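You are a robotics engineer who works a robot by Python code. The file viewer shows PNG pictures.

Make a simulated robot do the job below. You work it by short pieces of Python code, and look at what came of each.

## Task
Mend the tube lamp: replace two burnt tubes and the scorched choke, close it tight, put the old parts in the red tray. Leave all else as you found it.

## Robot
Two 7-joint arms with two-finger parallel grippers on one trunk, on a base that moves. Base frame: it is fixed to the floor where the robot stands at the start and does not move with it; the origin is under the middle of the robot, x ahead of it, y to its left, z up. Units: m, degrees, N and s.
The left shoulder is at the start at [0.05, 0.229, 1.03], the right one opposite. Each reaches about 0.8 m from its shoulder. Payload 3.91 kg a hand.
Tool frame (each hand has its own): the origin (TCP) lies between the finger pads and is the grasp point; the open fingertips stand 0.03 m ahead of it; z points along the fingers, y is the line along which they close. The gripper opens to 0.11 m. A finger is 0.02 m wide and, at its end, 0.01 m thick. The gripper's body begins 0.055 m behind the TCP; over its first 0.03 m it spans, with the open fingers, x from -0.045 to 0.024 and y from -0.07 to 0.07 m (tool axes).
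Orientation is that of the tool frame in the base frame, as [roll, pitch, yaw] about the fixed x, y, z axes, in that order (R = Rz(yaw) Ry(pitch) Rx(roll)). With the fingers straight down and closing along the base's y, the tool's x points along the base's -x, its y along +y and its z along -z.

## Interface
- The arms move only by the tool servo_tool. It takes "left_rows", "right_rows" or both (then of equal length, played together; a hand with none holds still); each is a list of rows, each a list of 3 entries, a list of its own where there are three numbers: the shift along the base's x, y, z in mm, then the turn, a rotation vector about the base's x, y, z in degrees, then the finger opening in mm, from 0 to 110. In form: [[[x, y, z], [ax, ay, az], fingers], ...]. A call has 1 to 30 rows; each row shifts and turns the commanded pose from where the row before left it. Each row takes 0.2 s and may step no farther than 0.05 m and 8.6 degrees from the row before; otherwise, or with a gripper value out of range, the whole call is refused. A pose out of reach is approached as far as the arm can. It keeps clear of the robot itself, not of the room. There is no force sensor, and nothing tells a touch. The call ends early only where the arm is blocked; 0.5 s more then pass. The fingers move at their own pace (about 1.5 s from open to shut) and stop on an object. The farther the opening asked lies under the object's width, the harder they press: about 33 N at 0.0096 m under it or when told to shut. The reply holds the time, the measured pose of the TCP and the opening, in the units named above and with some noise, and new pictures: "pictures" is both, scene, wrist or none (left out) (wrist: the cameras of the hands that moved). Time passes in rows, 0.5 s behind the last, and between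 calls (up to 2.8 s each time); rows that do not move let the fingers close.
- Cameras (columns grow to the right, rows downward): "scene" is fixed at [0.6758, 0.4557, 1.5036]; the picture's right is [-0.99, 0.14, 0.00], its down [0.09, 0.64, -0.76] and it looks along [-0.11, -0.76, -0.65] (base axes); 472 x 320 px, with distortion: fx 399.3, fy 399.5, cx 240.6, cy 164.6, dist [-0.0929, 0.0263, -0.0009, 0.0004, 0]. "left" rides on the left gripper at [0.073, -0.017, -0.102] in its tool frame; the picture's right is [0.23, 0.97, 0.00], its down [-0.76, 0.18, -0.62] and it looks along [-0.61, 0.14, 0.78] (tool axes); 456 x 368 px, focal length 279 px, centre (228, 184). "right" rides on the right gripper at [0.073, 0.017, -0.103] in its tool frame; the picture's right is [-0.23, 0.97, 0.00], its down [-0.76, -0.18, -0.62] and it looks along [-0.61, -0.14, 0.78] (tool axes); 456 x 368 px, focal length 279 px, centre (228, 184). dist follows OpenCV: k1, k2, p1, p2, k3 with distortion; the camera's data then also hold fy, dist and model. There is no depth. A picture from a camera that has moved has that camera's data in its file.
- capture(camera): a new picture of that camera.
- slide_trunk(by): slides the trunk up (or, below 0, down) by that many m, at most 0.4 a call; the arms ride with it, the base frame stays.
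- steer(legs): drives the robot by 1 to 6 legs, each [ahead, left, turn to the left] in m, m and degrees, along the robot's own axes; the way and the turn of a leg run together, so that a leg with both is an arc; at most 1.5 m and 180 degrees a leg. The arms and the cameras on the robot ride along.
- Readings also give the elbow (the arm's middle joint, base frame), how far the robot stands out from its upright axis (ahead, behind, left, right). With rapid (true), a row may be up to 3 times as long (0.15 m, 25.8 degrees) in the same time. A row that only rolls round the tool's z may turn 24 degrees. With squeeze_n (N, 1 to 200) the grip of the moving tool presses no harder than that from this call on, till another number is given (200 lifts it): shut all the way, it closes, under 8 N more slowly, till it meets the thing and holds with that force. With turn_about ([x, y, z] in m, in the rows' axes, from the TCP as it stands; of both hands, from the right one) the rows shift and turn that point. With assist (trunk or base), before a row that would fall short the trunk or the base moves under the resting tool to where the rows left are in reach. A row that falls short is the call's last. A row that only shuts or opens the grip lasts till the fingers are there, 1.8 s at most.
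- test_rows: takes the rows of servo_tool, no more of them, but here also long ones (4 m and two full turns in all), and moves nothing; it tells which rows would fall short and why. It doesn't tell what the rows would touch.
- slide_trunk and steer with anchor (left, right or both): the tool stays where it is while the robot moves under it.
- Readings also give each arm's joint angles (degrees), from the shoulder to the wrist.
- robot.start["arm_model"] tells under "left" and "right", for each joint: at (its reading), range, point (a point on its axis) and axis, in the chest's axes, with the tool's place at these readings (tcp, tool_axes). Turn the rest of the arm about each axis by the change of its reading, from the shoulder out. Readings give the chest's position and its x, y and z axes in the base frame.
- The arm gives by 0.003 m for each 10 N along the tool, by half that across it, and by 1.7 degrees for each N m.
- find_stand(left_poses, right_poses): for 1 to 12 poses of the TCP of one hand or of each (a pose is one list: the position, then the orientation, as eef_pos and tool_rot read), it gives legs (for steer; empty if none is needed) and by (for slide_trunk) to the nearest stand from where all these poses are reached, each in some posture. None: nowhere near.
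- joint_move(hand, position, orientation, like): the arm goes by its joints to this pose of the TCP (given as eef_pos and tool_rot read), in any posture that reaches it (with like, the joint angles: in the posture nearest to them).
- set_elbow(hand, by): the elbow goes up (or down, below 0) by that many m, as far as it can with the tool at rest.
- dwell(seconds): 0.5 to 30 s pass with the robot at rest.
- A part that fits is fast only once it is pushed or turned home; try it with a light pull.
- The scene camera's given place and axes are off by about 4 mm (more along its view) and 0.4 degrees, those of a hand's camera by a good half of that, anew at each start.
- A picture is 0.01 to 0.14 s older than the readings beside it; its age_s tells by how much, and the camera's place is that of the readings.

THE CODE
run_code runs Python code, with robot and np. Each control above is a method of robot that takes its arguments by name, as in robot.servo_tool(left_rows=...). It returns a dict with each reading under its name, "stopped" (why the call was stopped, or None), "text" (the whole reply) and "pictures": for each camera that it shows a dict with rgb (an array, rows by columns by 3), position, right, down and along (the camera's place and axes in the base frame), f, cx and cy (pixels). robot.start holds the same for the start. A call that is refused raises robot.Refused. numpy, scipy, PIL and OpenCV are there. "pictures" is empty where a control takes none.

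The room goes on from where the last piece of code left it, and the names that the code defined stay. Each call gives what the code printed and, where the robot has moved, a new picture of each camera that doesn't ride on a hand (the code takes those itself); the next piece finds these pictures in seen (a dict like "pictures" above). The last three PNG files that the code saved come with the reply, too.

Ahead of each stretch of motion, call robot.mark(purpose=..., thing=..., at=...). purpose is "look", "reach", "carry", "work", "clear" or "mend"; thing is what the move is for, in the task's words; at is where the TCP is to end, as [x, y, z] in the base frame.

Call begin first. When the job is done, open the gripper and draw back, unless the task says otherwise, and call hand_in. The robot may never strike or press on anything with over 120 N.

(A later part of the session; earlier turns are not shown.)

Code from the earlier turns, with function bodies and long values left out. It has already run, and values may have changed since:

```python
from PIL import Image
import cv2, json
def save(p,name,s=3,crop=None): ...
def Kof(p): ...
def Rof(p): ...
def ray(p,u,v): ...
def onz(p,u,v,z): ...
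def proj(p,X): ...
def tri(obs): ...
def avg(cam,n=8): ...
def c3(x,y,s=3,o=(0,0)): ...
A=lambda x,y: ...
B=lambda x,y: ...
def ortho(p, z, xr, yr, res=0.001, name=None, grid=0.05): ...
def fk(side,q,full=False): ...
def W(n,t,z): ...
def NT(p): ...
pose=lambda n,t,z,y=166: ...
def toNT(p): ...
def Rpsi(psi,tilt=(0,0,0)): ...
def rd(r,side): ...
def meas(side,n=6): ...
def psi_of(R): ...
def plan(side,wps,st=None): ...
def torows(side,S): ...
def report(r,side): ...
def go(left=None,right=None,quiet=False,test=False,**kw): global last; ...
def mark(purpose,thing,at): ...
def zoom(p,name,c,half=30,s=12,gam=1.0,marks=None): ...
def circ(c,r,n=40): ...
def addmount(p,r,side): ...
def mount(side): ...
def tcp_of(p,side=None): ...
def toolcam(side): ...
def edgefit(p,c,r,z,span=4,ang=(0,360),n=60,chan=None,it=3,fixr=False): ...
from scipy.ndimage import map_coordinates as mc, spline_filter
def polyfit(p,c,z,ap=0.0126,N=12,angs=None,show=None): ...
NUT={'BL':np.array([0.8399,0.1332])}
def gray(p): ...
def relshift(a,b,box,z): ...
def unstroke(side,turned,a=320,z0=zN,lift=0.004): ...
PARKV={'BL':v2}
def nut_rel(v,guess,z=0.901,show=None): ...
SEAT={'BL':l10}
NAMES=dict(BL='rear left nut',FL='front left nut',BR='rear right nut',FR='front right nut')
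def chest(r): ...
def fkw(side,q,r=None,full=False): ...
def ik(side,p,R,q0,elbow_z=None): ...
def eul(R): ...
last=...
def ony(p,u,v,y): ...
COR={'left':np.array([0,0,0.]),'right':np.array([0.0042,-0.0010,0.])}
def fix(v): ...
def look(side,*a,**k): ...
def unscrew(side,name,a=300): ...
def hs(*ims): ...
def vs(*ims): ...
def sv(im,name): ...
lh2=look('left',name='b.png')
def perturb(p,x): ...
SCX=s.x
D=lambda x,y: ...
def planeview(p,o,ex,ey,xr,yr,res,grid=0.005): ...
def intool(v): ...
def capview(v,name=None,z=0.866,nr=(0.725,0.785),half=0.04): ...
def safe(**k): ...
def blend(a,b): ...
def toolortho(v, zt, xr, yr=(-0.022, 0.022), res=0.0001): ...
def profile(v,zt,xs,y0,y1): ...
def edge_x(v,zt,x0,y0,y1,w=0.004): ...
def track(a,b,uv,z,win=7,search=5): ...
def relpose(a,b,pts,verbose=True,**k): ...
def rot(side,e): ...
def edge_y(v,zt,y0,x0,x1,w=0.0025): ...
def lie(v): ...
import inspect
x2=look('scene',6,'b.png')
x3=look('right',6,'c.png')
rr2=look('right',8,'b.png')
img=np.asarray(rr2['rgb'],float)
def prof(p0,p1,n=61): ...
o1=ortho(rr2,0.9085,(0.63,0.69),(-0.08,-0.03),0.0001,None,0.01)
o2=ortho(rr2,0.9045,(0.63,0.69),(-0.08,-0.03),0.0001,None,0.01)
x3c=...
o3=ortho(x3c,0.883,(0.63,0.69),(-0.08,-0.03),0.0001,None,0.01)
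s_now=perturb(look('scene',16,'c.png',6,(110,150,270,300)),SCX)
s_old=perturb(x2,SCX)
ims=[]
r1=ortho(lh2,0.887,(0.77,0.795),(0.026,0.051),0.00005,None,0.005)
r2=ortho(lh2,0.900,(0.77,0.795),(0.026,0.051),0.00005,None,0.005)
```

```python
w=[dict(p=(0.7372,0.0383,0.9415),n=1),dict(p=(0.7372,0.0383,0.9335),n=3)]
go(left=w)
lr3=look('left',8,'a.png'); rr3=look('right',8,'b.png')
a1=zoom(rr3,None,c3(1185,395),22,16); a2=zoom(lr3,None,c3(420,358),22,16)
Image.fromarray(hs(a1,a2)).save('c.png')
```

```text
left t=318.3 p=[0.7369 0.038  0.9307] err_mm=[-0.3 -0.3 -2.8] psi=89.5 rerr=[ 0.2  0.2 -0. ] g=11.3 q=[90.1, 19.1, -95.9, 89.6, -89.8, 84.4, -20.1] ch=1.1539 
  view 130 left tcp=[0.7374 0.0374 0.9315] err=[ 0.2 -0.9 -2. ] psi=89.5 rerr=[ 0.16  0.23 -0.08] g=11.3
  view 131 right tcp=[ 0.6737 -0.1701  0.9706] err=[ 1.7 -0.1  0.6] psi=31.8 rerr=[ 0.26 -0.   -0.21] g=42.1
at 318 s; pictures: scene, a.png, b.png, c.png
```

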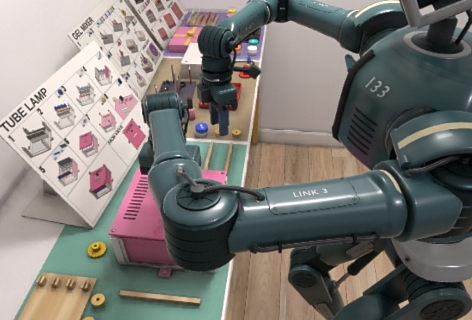

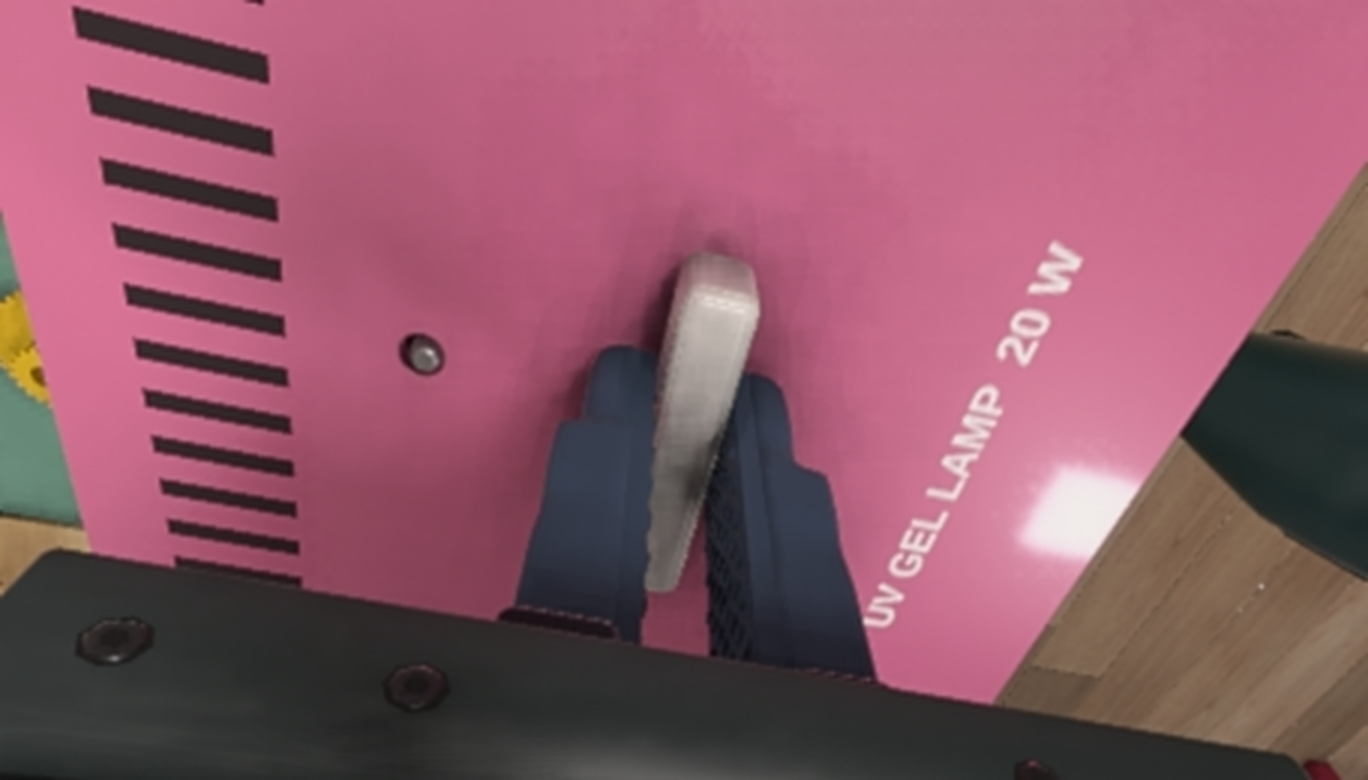

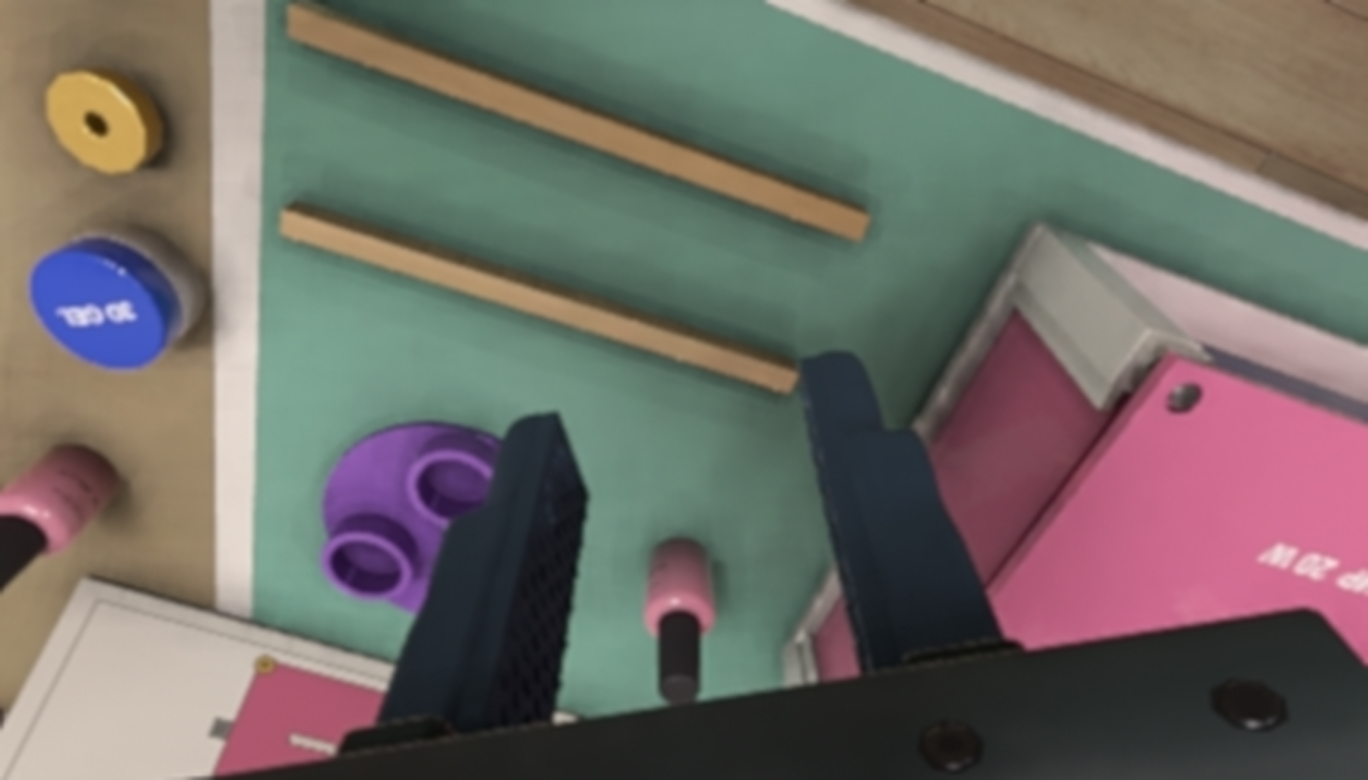

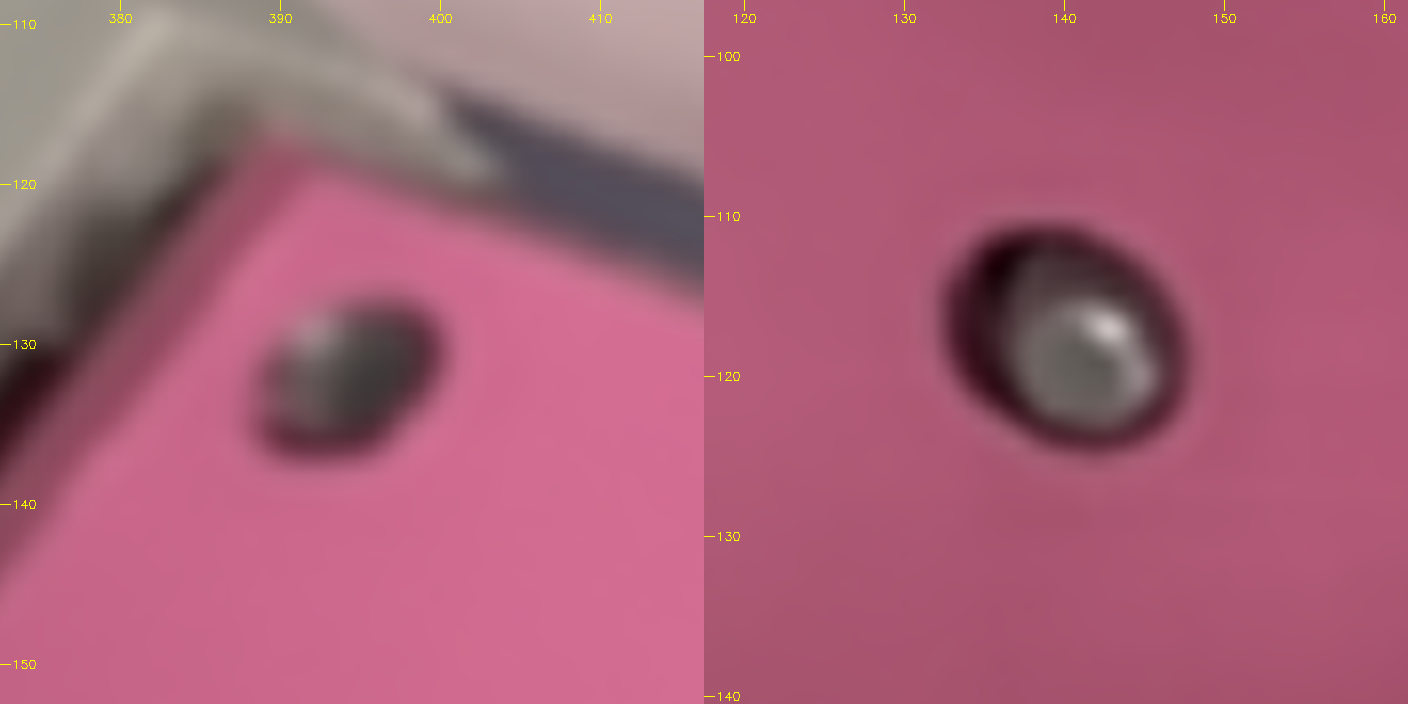

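```python
go(left=[dict(p=(0.7369,0.0385,0.9216),n=3)])
lr4=look('left',8,'a.png'); rr4=look('right',8,'b.png')
a1=zoom(lh2,None,c3(420,368),22,16); a2=zoom(lr4,None,c3(420,368),22,16)
Image.fromarray(hs(a1,a2)).save('c.png')
import types
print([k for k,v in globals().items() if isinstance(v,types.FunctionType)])
```

```text
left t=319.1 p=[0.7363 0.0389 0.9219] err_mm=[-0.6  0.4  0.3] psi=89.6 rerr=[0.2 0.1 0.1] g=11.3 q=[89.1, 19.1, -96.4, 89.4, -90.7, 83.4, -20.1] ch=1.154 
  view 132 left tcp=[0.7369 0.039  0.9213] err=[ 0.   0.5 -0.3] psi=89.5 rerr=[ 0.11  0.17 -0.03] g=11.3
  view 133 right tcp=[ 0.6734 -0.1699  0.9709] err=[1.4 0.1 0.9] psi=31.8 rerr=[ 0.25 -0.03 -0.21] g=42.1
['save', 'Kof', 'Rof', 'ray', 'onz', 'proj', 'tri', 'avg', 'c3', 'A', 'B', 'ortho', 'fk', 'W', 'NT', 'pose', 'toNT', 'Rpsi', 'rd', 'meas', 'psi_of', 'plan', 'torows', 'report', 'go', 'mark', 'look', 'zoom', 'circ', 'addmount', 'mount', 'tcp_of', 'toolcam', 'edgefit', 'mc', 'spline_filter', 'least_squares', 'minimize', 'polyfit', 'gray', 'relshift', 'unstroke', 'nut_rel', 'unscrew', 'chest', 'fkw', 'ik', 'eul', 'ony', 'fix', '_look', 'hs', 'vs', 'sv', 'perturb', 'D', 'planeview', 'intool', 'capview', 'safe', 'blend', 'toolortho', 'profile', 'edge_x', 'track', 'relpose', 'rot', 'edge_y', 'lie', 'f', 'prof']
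at 319 s; pictures: scene, a.png, b.png, c.png
```

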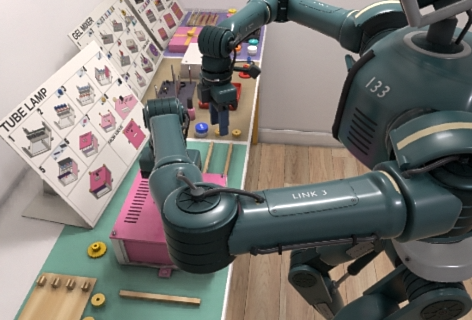

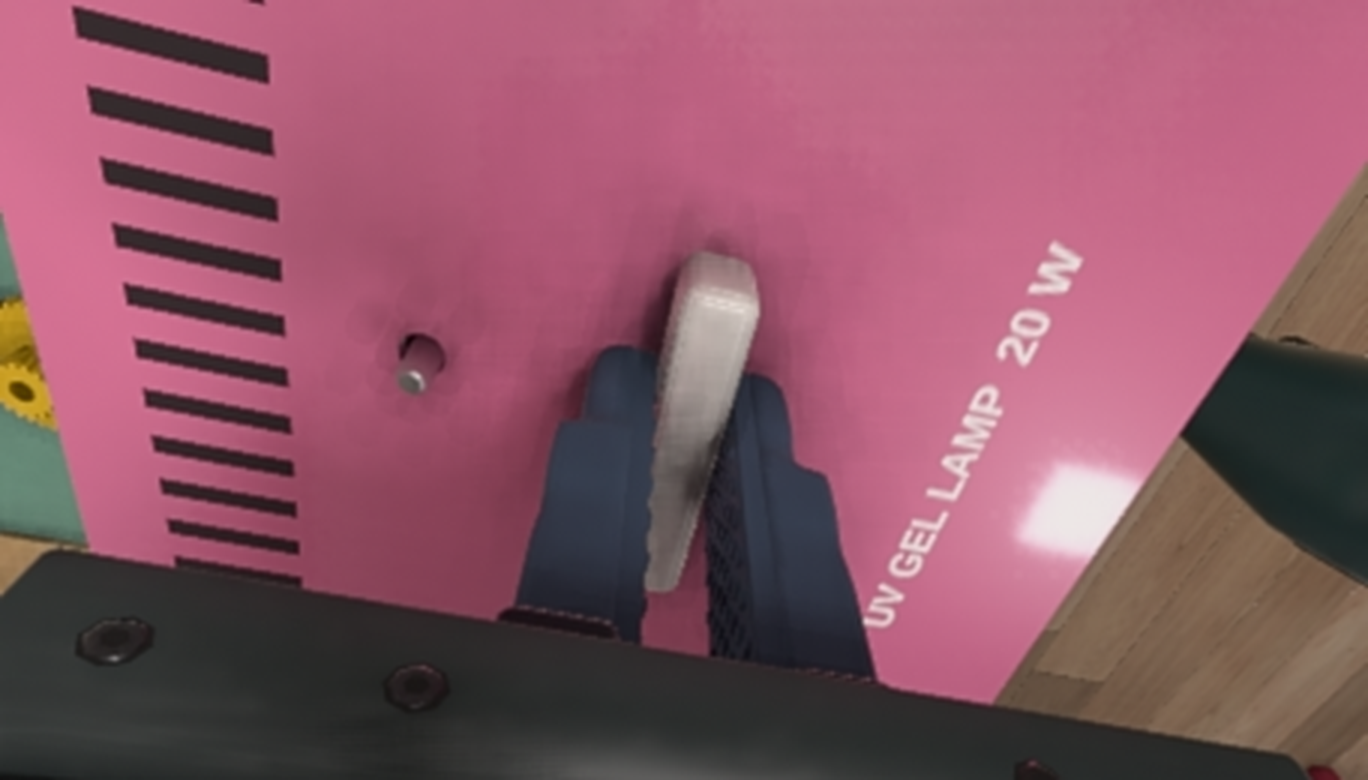

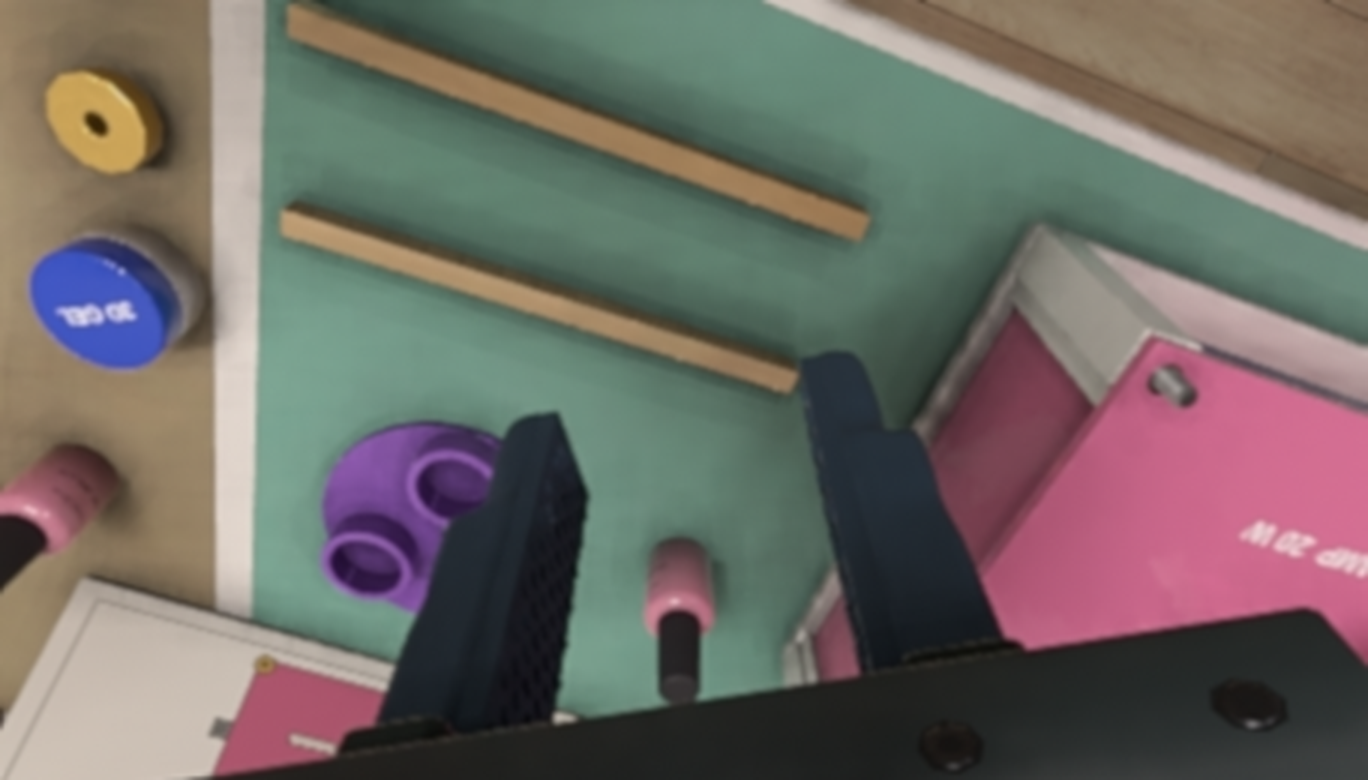

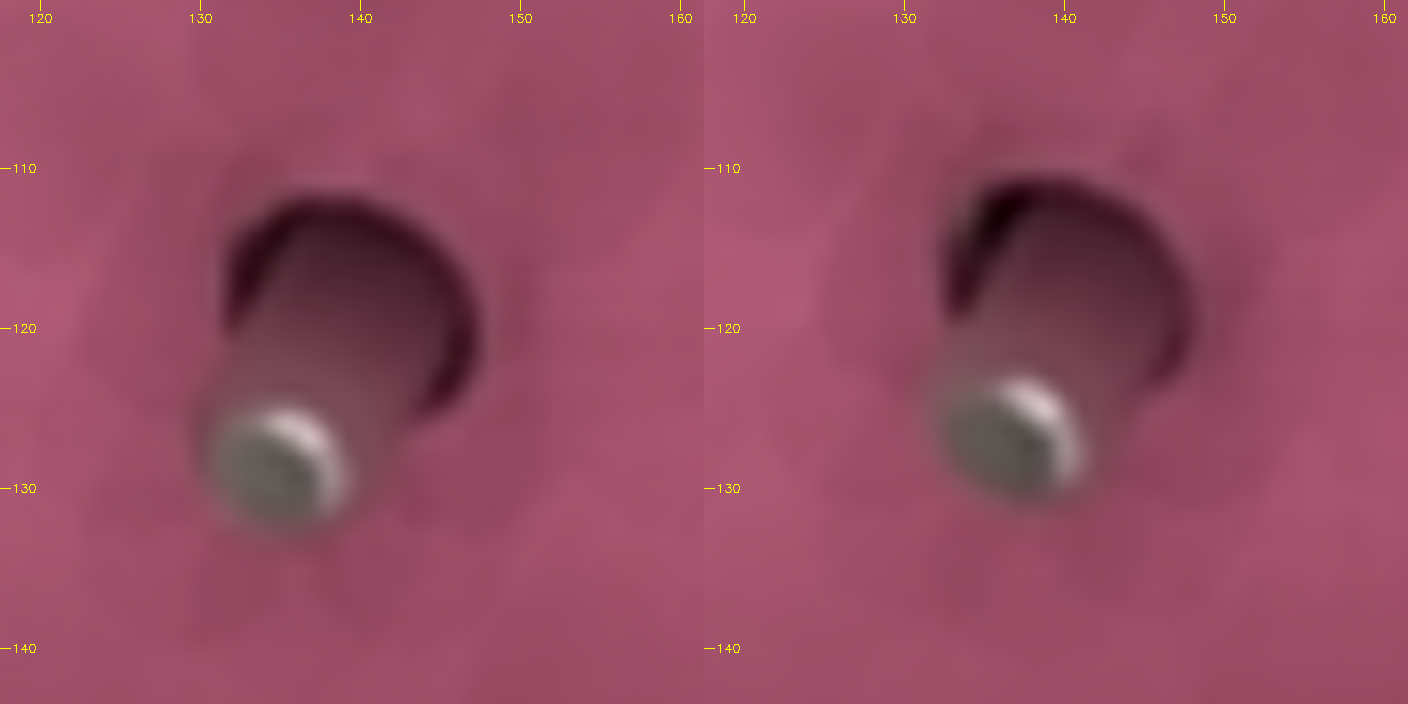

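```python
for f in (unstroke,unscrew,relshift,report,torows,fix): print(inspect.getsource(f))
for k,v in list(SEAT.items())+[('P_'+k,v) for k,v in PARKV.items()]:
    print(k,v['tcp'].round(4),np.array(v['cmd']).round(4),v['g'],round(psi_of(v['Rt']),1))
T=lambda v:np.asarray(Image.fromarray(np.asarray(v['rgb']).astype(np.uint8)).crop((0,0,456,250)).resize((684,375),Image.LANCZOS))
Image.fromarray(np.vstack([hs(T(SEAT['BL']),T(SEAT['FL'])),hs(T(SEAT['FR']),T(SEAT['BR']))])).save('a.png')
Image.fromarray(np.vstack([hs(T(PARKV['BL_open']),T(PARKV['FL_open'])),hs(T(PARKV['FR_open']),T(PARKV['BR_up']))])).save('b.png')
Image.fromarray(np.hstack([zoom(SEAT[k],None,(228,152),30,6) for k in ('BL','FL','FR','BR')])).save('c.png')
print(last['text'])
```

```text
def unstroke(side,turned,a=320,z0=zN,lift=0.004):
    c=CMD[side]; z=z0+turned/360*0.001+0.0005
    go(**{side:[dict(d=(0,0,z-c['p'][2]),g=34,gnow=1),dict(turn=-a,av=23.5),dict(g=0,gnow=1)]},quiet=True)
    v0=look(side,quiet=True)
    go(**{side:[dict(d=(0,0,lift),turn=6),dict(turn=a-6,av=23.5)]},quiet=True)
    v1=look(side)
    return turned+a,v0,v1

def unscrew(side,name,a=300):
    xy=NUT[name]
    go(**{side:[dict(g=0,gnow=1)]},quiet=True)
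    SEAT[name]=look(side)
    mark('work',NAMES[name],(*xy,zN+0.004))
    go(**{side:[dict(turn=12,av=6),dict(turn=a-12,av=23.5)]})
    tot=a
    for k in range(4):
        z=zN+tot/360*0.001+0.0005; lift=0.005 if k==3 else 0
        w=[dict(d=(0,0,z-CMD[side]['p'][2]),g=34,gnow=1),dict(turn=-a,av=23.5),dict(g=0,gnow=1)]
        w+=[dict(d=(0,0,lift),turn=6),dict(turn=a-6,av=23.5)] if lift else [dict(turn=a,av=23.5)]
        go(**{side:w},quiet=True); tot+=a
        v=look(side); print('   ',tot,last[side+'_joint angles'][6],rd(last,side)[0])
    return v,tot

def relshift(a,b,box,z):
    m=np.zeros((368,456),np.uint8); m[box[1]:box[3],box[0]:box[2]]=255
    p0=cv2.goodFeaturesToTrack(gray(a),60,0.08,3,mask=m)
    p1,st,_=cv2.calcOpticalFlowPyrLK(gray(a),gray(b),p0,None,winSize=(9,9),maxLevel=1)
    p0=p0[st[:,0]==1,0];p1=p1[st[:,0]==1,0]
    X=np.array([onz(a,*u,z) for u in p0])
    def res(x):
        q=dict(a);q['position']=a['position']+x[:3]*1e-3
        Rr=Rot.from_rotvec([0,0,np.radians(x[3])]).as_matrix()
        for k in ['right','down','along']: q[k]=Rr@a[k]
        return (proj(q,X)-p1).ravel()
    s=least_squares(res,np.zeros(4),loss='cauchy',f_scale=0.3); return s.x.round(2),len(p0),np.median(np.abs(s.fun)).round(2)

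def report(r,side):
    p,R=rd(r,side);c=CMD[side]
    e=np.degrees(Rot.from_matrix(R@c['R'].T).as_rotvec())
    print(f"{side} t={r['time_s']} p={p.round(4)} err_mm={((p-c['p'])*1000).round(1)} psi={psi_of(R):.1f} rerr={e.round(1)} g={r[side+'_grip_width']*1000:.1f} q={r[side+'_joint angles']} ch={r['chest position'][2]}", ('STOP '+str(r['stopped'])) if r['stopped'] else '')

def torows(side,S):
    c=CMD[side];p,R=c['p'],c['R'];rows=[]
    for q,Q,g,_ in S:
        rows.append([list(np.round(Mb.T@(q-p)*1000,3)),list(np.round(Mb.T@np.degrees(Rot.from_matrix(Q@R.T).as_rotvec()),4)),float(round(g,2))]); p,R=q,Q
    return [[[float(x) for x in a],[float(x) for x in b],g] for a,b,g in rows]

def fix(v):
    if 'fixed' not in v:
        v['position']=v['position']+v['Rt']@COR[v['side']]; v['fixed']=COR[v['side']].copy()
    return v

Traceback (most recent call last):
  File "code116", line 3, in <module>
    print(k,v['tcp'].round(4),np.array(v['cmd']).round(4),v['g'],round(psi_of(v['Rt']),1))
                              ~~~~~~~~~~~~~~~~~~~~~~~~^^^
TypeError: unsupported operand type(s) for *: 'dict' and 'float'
at 319 s; pictures: none, as the robot has not moved
```

```python
for k,v in list(SEAT.items())+[('P_'+k,v) for k,v in PARKV.items()]:
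    print(k,v['tcp'].round(4),v['cmd']['p'].round(4),v['g'],round(psi_of(v['Rt']),1),v.get('fixed'))
T3=lambda v:np.asarray(Image.fromarray(np.asarray(v['rgb']).astype(np.uint8)).crop((0,0,456,250)).resize((684,375),Image.LANCZOS))
Image.fromarray(np.vstack([hs(T3(SEAT['BL']),T3(SEAT['FL'])),hs(T3(SEAT['FR']),T3(SEAT['BR']))])).save('a.png')
Image.fromarray(np.vstack([hs(T3(PARKV['BL_open']),T3(PARKV['FL_open'])),hs(T3(PARKV['FR_open']),T3(PARKV['BR_up']))])).save('b.png')
Image.fromarray(np.hstack([zoom(SEAT[k],None,(228,152),30,6) for k in ('BL','FL','FR','BR')])).save('c.png')
print(last['text']); print(COR)
```

```text
BL [0.8402 0.1337 0.9199] [0.8399 0.1332 0.9205] 0.0236 -15.7 None
FL [0.6503 0.1346 0.9208] [0.651  0.1347 0.9205] 0.0249 -45.1 None
FR [ 0.6504 -0.0557  0.9204] [ 0.6516 -0.0564  0.9205] 0.0234 114.8 [ 0.0042 -0.001   0.    ]
BR [ 0.8411 -0.0581  0.9202] [ 0.84   -0.0575  0.9205] 0.0247 77.9 [ 0.0042 -0.001   0.    ]
P_BL [0.8588 0.2362 0.831 ] [0.86  0.235 0.829] 0.0231 180.0 None
P_BL_open [0.8591 0.2362 0.8306] [0.86   0.235  0.8305] 0.038 180.0 None
P_FL [0.8594 0.2846 0.8307] [0.86   0.285  0.8295] 0.0246 -180.0 None
P_FL_open [0.8595 0.2842 0.8298] [0.86   0.285  0.8305] 0.0385 -179.9 None
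P_FR [ 0.6505 -0.3337  0.8318] [ 0.65   -0.335   0.8285] 0.0245 0.2 [ 0.0042 -0.001   0.    ]
P_FR_open [ 0.6495 -0.3354  0.8321] [ 0.65   -0.335   0.8317] 0.0386 -0.3 [ 0.0042 -0.001   0.    ]
P_BR [ 0.6987 -0.3349  0.8319] [ 0.7   -0.335  0.83 ] 0.0247 0.1 [ 0.0042 -0.001   0.    ]
P_BR_up [ 0.6999 -0.3339  0.8713] [ 0.7   -0.335  0.872] 0.0374 0.2 [ 0.0042 -0.001   0.    ]
time_s: 319.1
left_eef_pos: [0.7238, -0.1404, 0.9219]
left_tool_rot: [179.9, 0.2, -104.4]
left_grip_width: 0.0113
left_joint angles: [89.1, 19.1, -96.4, 89.4, -90.7, 83.4, -20.1]
left_elbow: [0.6764, 0.1533, 1.1492]
right_eef_pos: [0.6112, -0.3276, 0.9697]
right_tool_rot: [179.7, 0.0, -162.2]
right_grip_width: 0.0421
right_joint angles: [90.8, 47.2, -89.7, 115.5, -89.0, 90.2, -143.5]
right_elbow: [0.4208, -0.5616, 1.155]
left joints allow a turn about the tool's z of: [150.0, -190.0]
trunk travel left (down, up): [-0.37, 0.133]
robot x, y, heading: [0.2635, -0.0627, -13.9]
stands out: [0.524, 0.295, 0.372, 0.501]
chest position: [0.2614, -0.0638, 1.154]
chest axes: [[0.9703, -0.242, 0.0002], [0.242, 0.9703, 0.0], [-0.0002, 0.0001, 1.0]]
{'left': array([0., 0., 0.]), 'right': array([ 0.0042, -0.0002,  0.    ])}
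at 319 s; pictures: a.png, b.png, c.png
```

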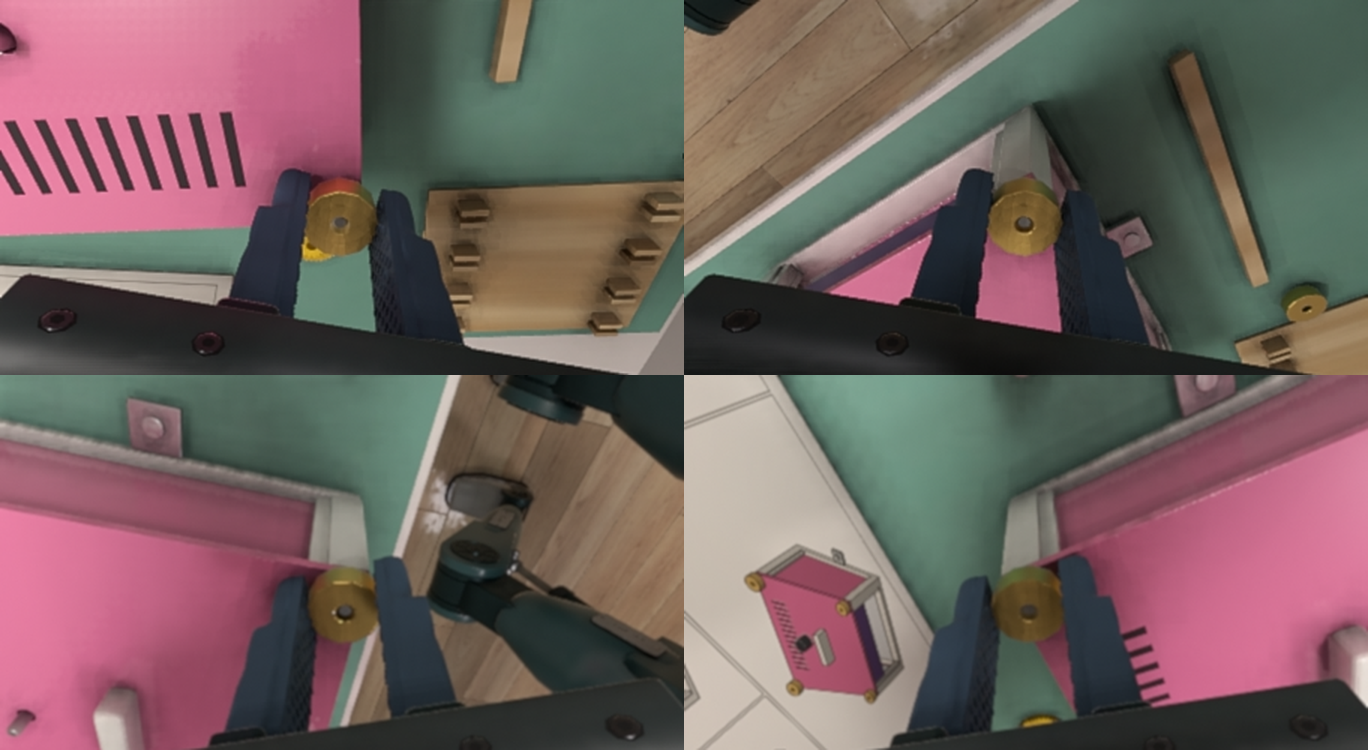

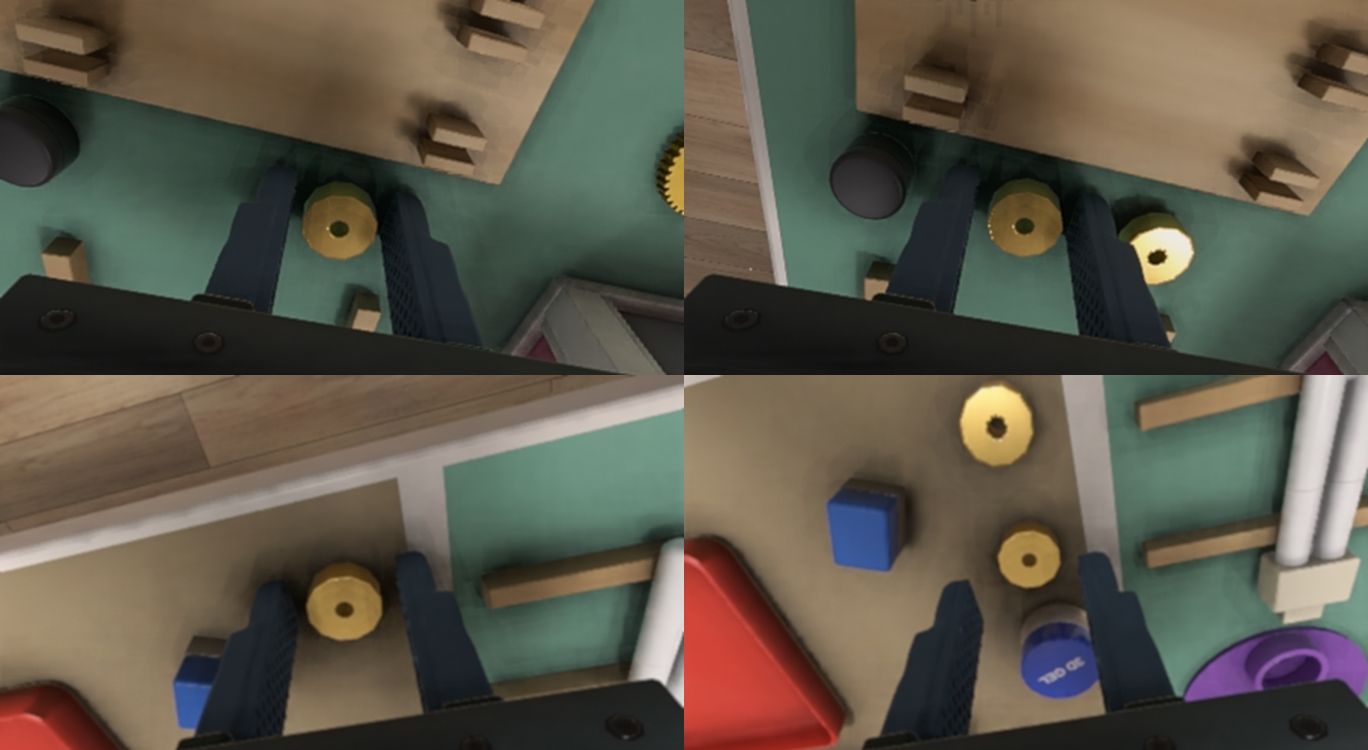

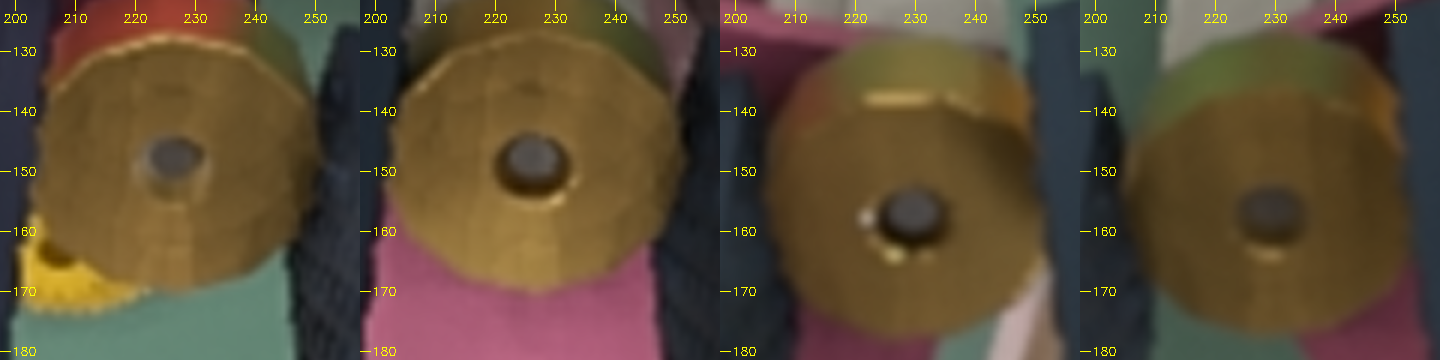

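```python
w1=[dict(d=(0,0,0.001),g=28,gnow=1),dict(n=1),dict(p=(0.7369,0.0385,0.955),v=0.02)]
mark('clear','lid of the lamp',(0.7369,0.0385,0.955))
w2=[dict(p=(0.845,0.205,0.955),R=Rpsi(155),g=38,v=0.026,soft=1),dict(p=(0.86,0.235,0.905),R=Rpsi(180),v=0.022,soft=1),dict(p=(0.86,0.235,0.858),v=0.024)]
safe(left=w1+w2)
go(left=w1,quiet=True)
mark('reach',NAMES['BL'],(0.86,0.235,0.834))
go(left=w2)
n0=look('left',8,'a.png')
print(nut_rel(n0,(0.859,0.236),0.813,'b.png'))
print('ref',nut_rel(SEAT['BL'],NUT['BL'],SEAT['BL']['tcp'][2]-0.0195),nut_rel(SEAT['FL'],NUT['FL'],SEAT['FL']['tcp'][2]-0.0195))
print('ref park',nut_rel(PARKV['BL_open'],(0.859,0.236),0.813),nut_rel(PARKV['BL'],(0.859,0.236),0.813))
```

```text
19 rows; every row is in reach
left t=324.0 p=[0.8595 0.2347 0.855 ] err_mm=[-0.5 -0.3 -3. ] psi=-179.8 rerr=[-0.1  0.2  0.2] g=37.7 q=[82.5, 29.2, -97.8, 58.7, -89.5, 76.9, 30.0] ch=1.1534 
  view 134 left tcp=[0.8583 0.2352 0.8545] err=[-1.7  0.2 -3.5] psi=-179.8 rerr=[-0.13  0.28  0.21] g=37.7
(array([0.0007, 0.0017]), np.float64(0.012339173627436834), np.float64(7.530750896217963))
ref (array([-0.0002, -0.0001]), np.float64(0.01255273558904153), np.float64(13.708181111875401)) (array([-0.0006, -0.0002]), np.float64(0.012559298094441687), np.float64(13.861205999534128))
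ref park (array([-0.0001,  0.0007]), np.float64(0.012312336618878476), np.float64(7.215042413909899)) (array([0.0001, 0.0008]), np.float64(0.012242353680625042), np.float64(7.906286686043515))
at 324 s; pictures: scene, a.png, b.png
```

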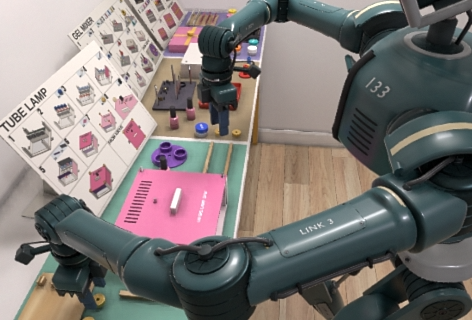

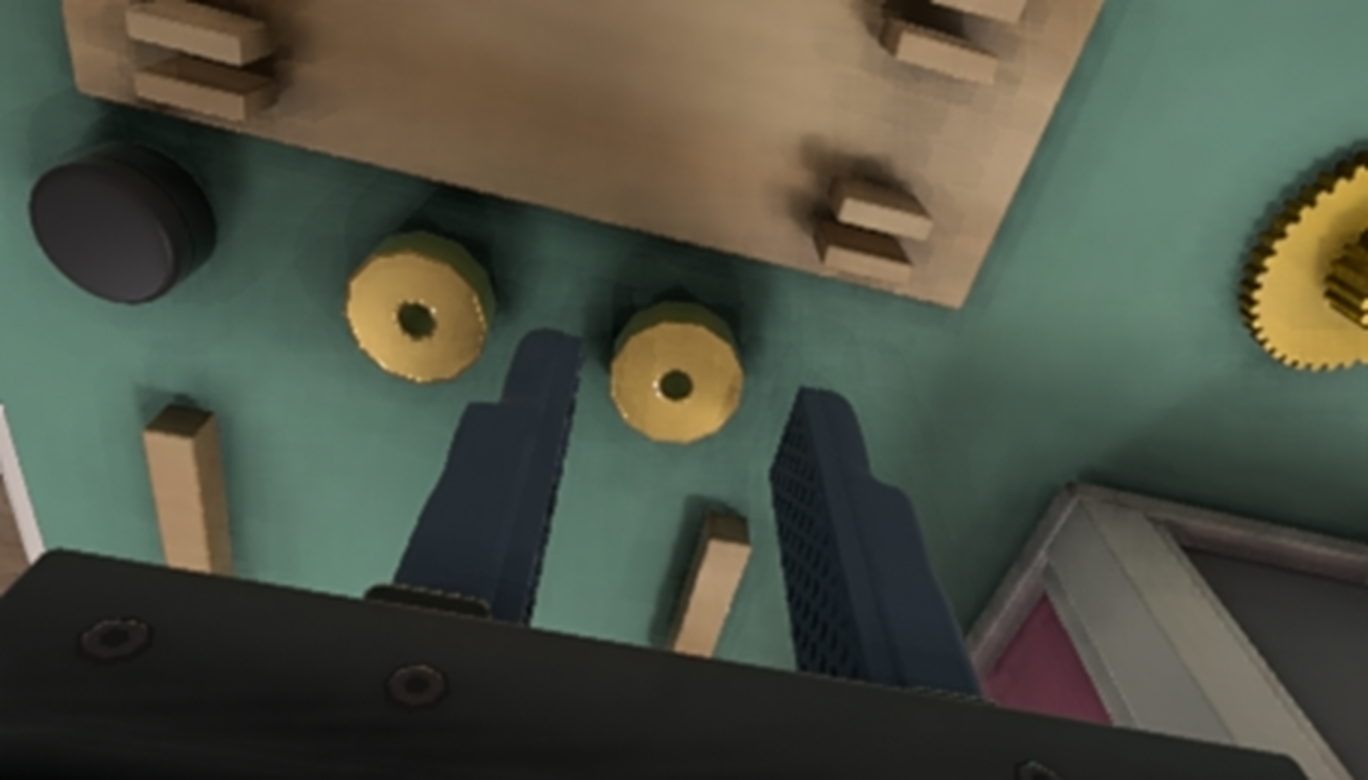

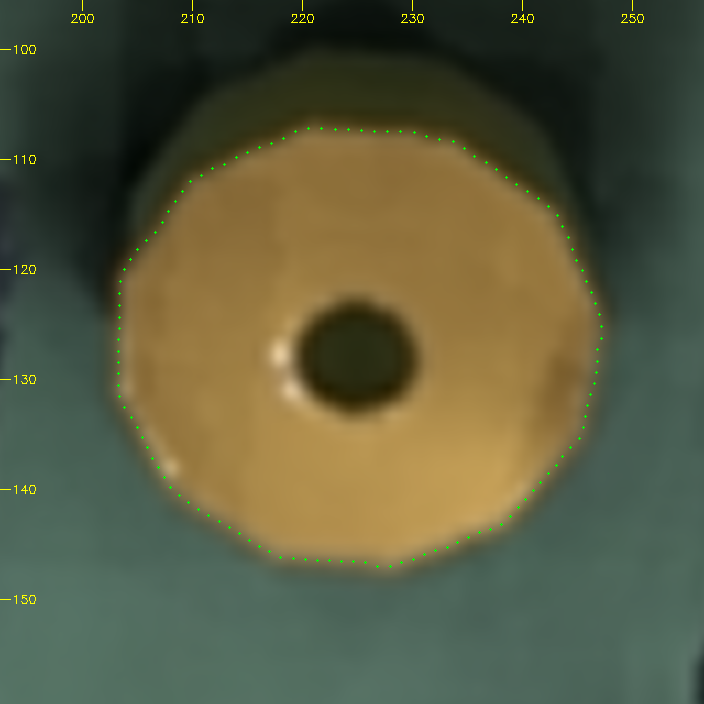

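```python
def nut_tool(v,zt,show=None,angs=None,x0=(0,0)):
    """nut top fitted in the plane zt (tool z) -> x,y offset mm, apothem mm, angle"""
    q=intool(v); q=dict(q)
    F=np.diag([1,-1,-1.])   # flip so that z is up
    for k in ('position','right','down','along'): q[k]=F@q[k]
    c,ap,ph=polyfit(q,(x0[0],-x0[1]),-zt,show=show,angs=angs)
    return np.array([c[0]*1e3,-c[1]*1e3,ap*1e3,ph]).round(2),proj(q,c)[0].round(2)
for k,v in [('S_'+k,v) for k,v in SEAT.items()]+list(PARKV.items()):
    if k=='BR_up': continue
    print(k,nut_tool(v,0.0195))
for zt in (0.042,0.043,0.044,0.045): print(zt,nut_tool(n0,zt))
d,dr=relpose(PARKV['BL_open'],n0,[(998,365,0.803),(840,310,0.815),(945,285,0.815),(860,228,0.815),(920,70,0.815),(215,135,0.815),(45,140,0.815),(125,480,0.81),(85,495,0.81)],search=6)
```

```text
S_BL (array([ 0.08, -0.7 , 12.54, -0.72]), array([226.36, 149.72]))
S_FL (array([ 0.26, -0.67, 12.54, -1.07]), array([226.49, 149.43]))
S_FR (array([ -1.38,  -0.5 ,  12.13, -10.04]), array([229.45, 159.22]))
S_BR (array([-0.64, -0.18, 12.55, -2.38]), array([229.74, 157.93]))
BL (array([-0.86, -0.77, 12.39,  8.04]), array([225.82, 151.23]))
BL_open (array([-1.33, -0.63, 12.5 ,  7.24]), array([225.88, 152.04]))
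FL (array([ 0.31, -0.74, 12.45, -7.58]), array([226.38, 149.33]))
FL_open (array([-0.12, -0.33, 12.48, -7.61]), array([226.97, 150.18]))
FR (array([ 0.42, -0.15, 12.81, -7.21]), array([229.34, 156.24]))
FR_open (array([ 0.45, -0.23, 12.85, -6.77]), array([229.17, 156.24]))
BR (array([-0.35, -0.17, 12.85, -4.92]), array([229.63, 157.48]))
0.042 (array([ 0.6 , -1.74, 12.37,  7.43]), array([224.98, 127.87]))
0.043 (array([ 0.1 , -1.63, 12.45,  7.38]), array([224.98, 127.87]))
0.044 (array([-0.41, -1.53, 12.54,  7.4 ]), array([224.98, 127.87]))
0.045 (array([-0.91, -1.42, 12.63,  7.42]), array([224.98, 127.87]))
  rel: n 9 rms px 0.74 dTCP mm [-0.65 -0.85 23.79] drot [-0.16  0.21  0.17] corr [ 0.21  0.08 -0.08 -0.03  0.01 -0.09]
at 324 s; pictures: none, as the robot has not moved
```

```python
w=[dict(p=(0.8592,0.2357,0.8353),R=Rpsi(187.3),g=33,v=0.012),dict(n=1),dict(g=0,gnow=1),dict(n=1)]
go(left=w)
n1=look('left',8,'a.png')
for zt in (0.0205,0.0215,0.0225): print(zt,nut_tool(n1,zt,show='b.png'))
```

```text
left t=325.8 p=[0.8572 0.2341 0.8319] err_mm=[-2.  -1.6 -3.4] psi=-172.6 rerr=[-0.1  0.2  0.1] g=23.9 q=[80.2, 28.4, -98.1, 56.9, -90.1, 74.7, 36.6] ch=1.1534 
  view 135 left tcp=[0.8573 0.2363 0.832 ] err=[-1.9  0.6 -3.3] psi=-172.6 rerr=[-0.15  0.2   0.1 ] g=23.9
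0.0205 (array([ 1.15, -0.81, 12.25, -0.58]), array([226.7 , 146.92]))
0.0215 (array([ 0.56, -0.69, 12.35, -0.65]), array([226.68, 146.92]))
0.0225 (array([-0.02, -0.55, 12.45, -0.52]), array([226.7 , 146.92]))
at 326 s; pictures: scene, a.png, b.png
```

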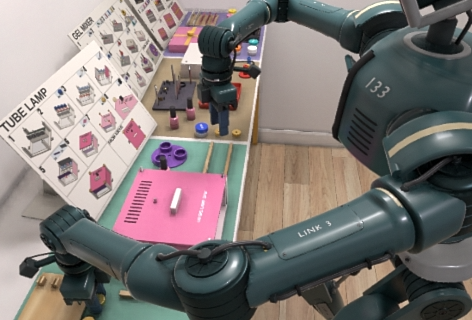

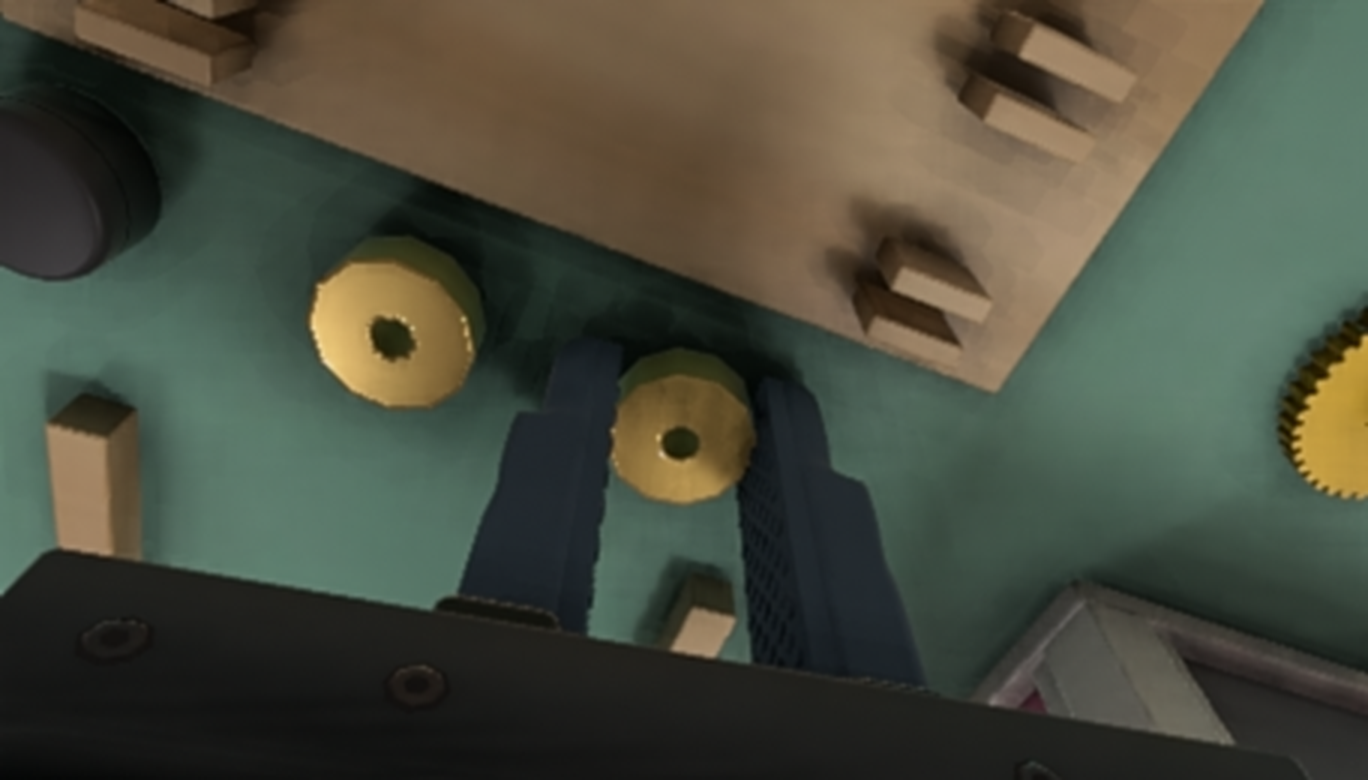

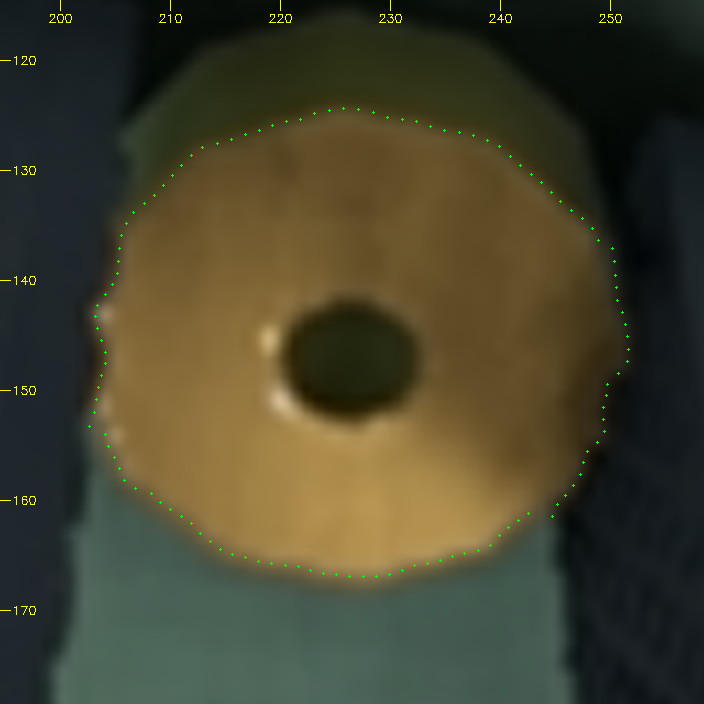

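```python
mark('carry',NAMES['BL'],(*NUT['BL'],0.927))
w=[dict(d=(0,0,0.015),n=1),dict(p=(0.856,0.225,0.955),turn=48,av=13,v=0.03,soft=1),dict(p=(0.8405,0.1335,0.972),turn=62.7,av=13,v=0.025)]
print(robot.test_rows(left_rows=torows('left',plan('left',w)))['text'])
safe(left=w); go(left=w,rapid=True)
n2=look('left',8,'a.png')
print(nut_tool(n2,0.0215))
o1=ortho(n2,0.887,(0.825,0.855),(0.118,0.148),0.00005,None,0.005); o2=ortho(n2,0.899,(0.825,0.855),(0.118,0.148),0.00005,None,0.005)
Image.fromarray(hs(o1,o2)).save('b.png')
```

```text
every row is in reach
10 rows; every row is in reach
left t=328.4 p=[0.84   0.1341 0.969 ] err_mm=[-0.5  0.6 -3. ] psi=-62.0 rerr=[0.2 0.2 0. ] g=23.9 q=[95.6, 22.2, -98.1, 67.3, -82.9, 86.8, 162.5] ch=1.1506 
  view 136 left tcp=[0.8408 0.1352 0.9686] err=[ 0.3  1.7 -3.4] psi=-61.9 rerr=[0.18 0.12 0.11] g=23.9
(array([ 0.37, -0.75, 12.55, -0.67]), array([226.42, 147.22]))
at 328 s; pictures: scene, a.png, b.png
```

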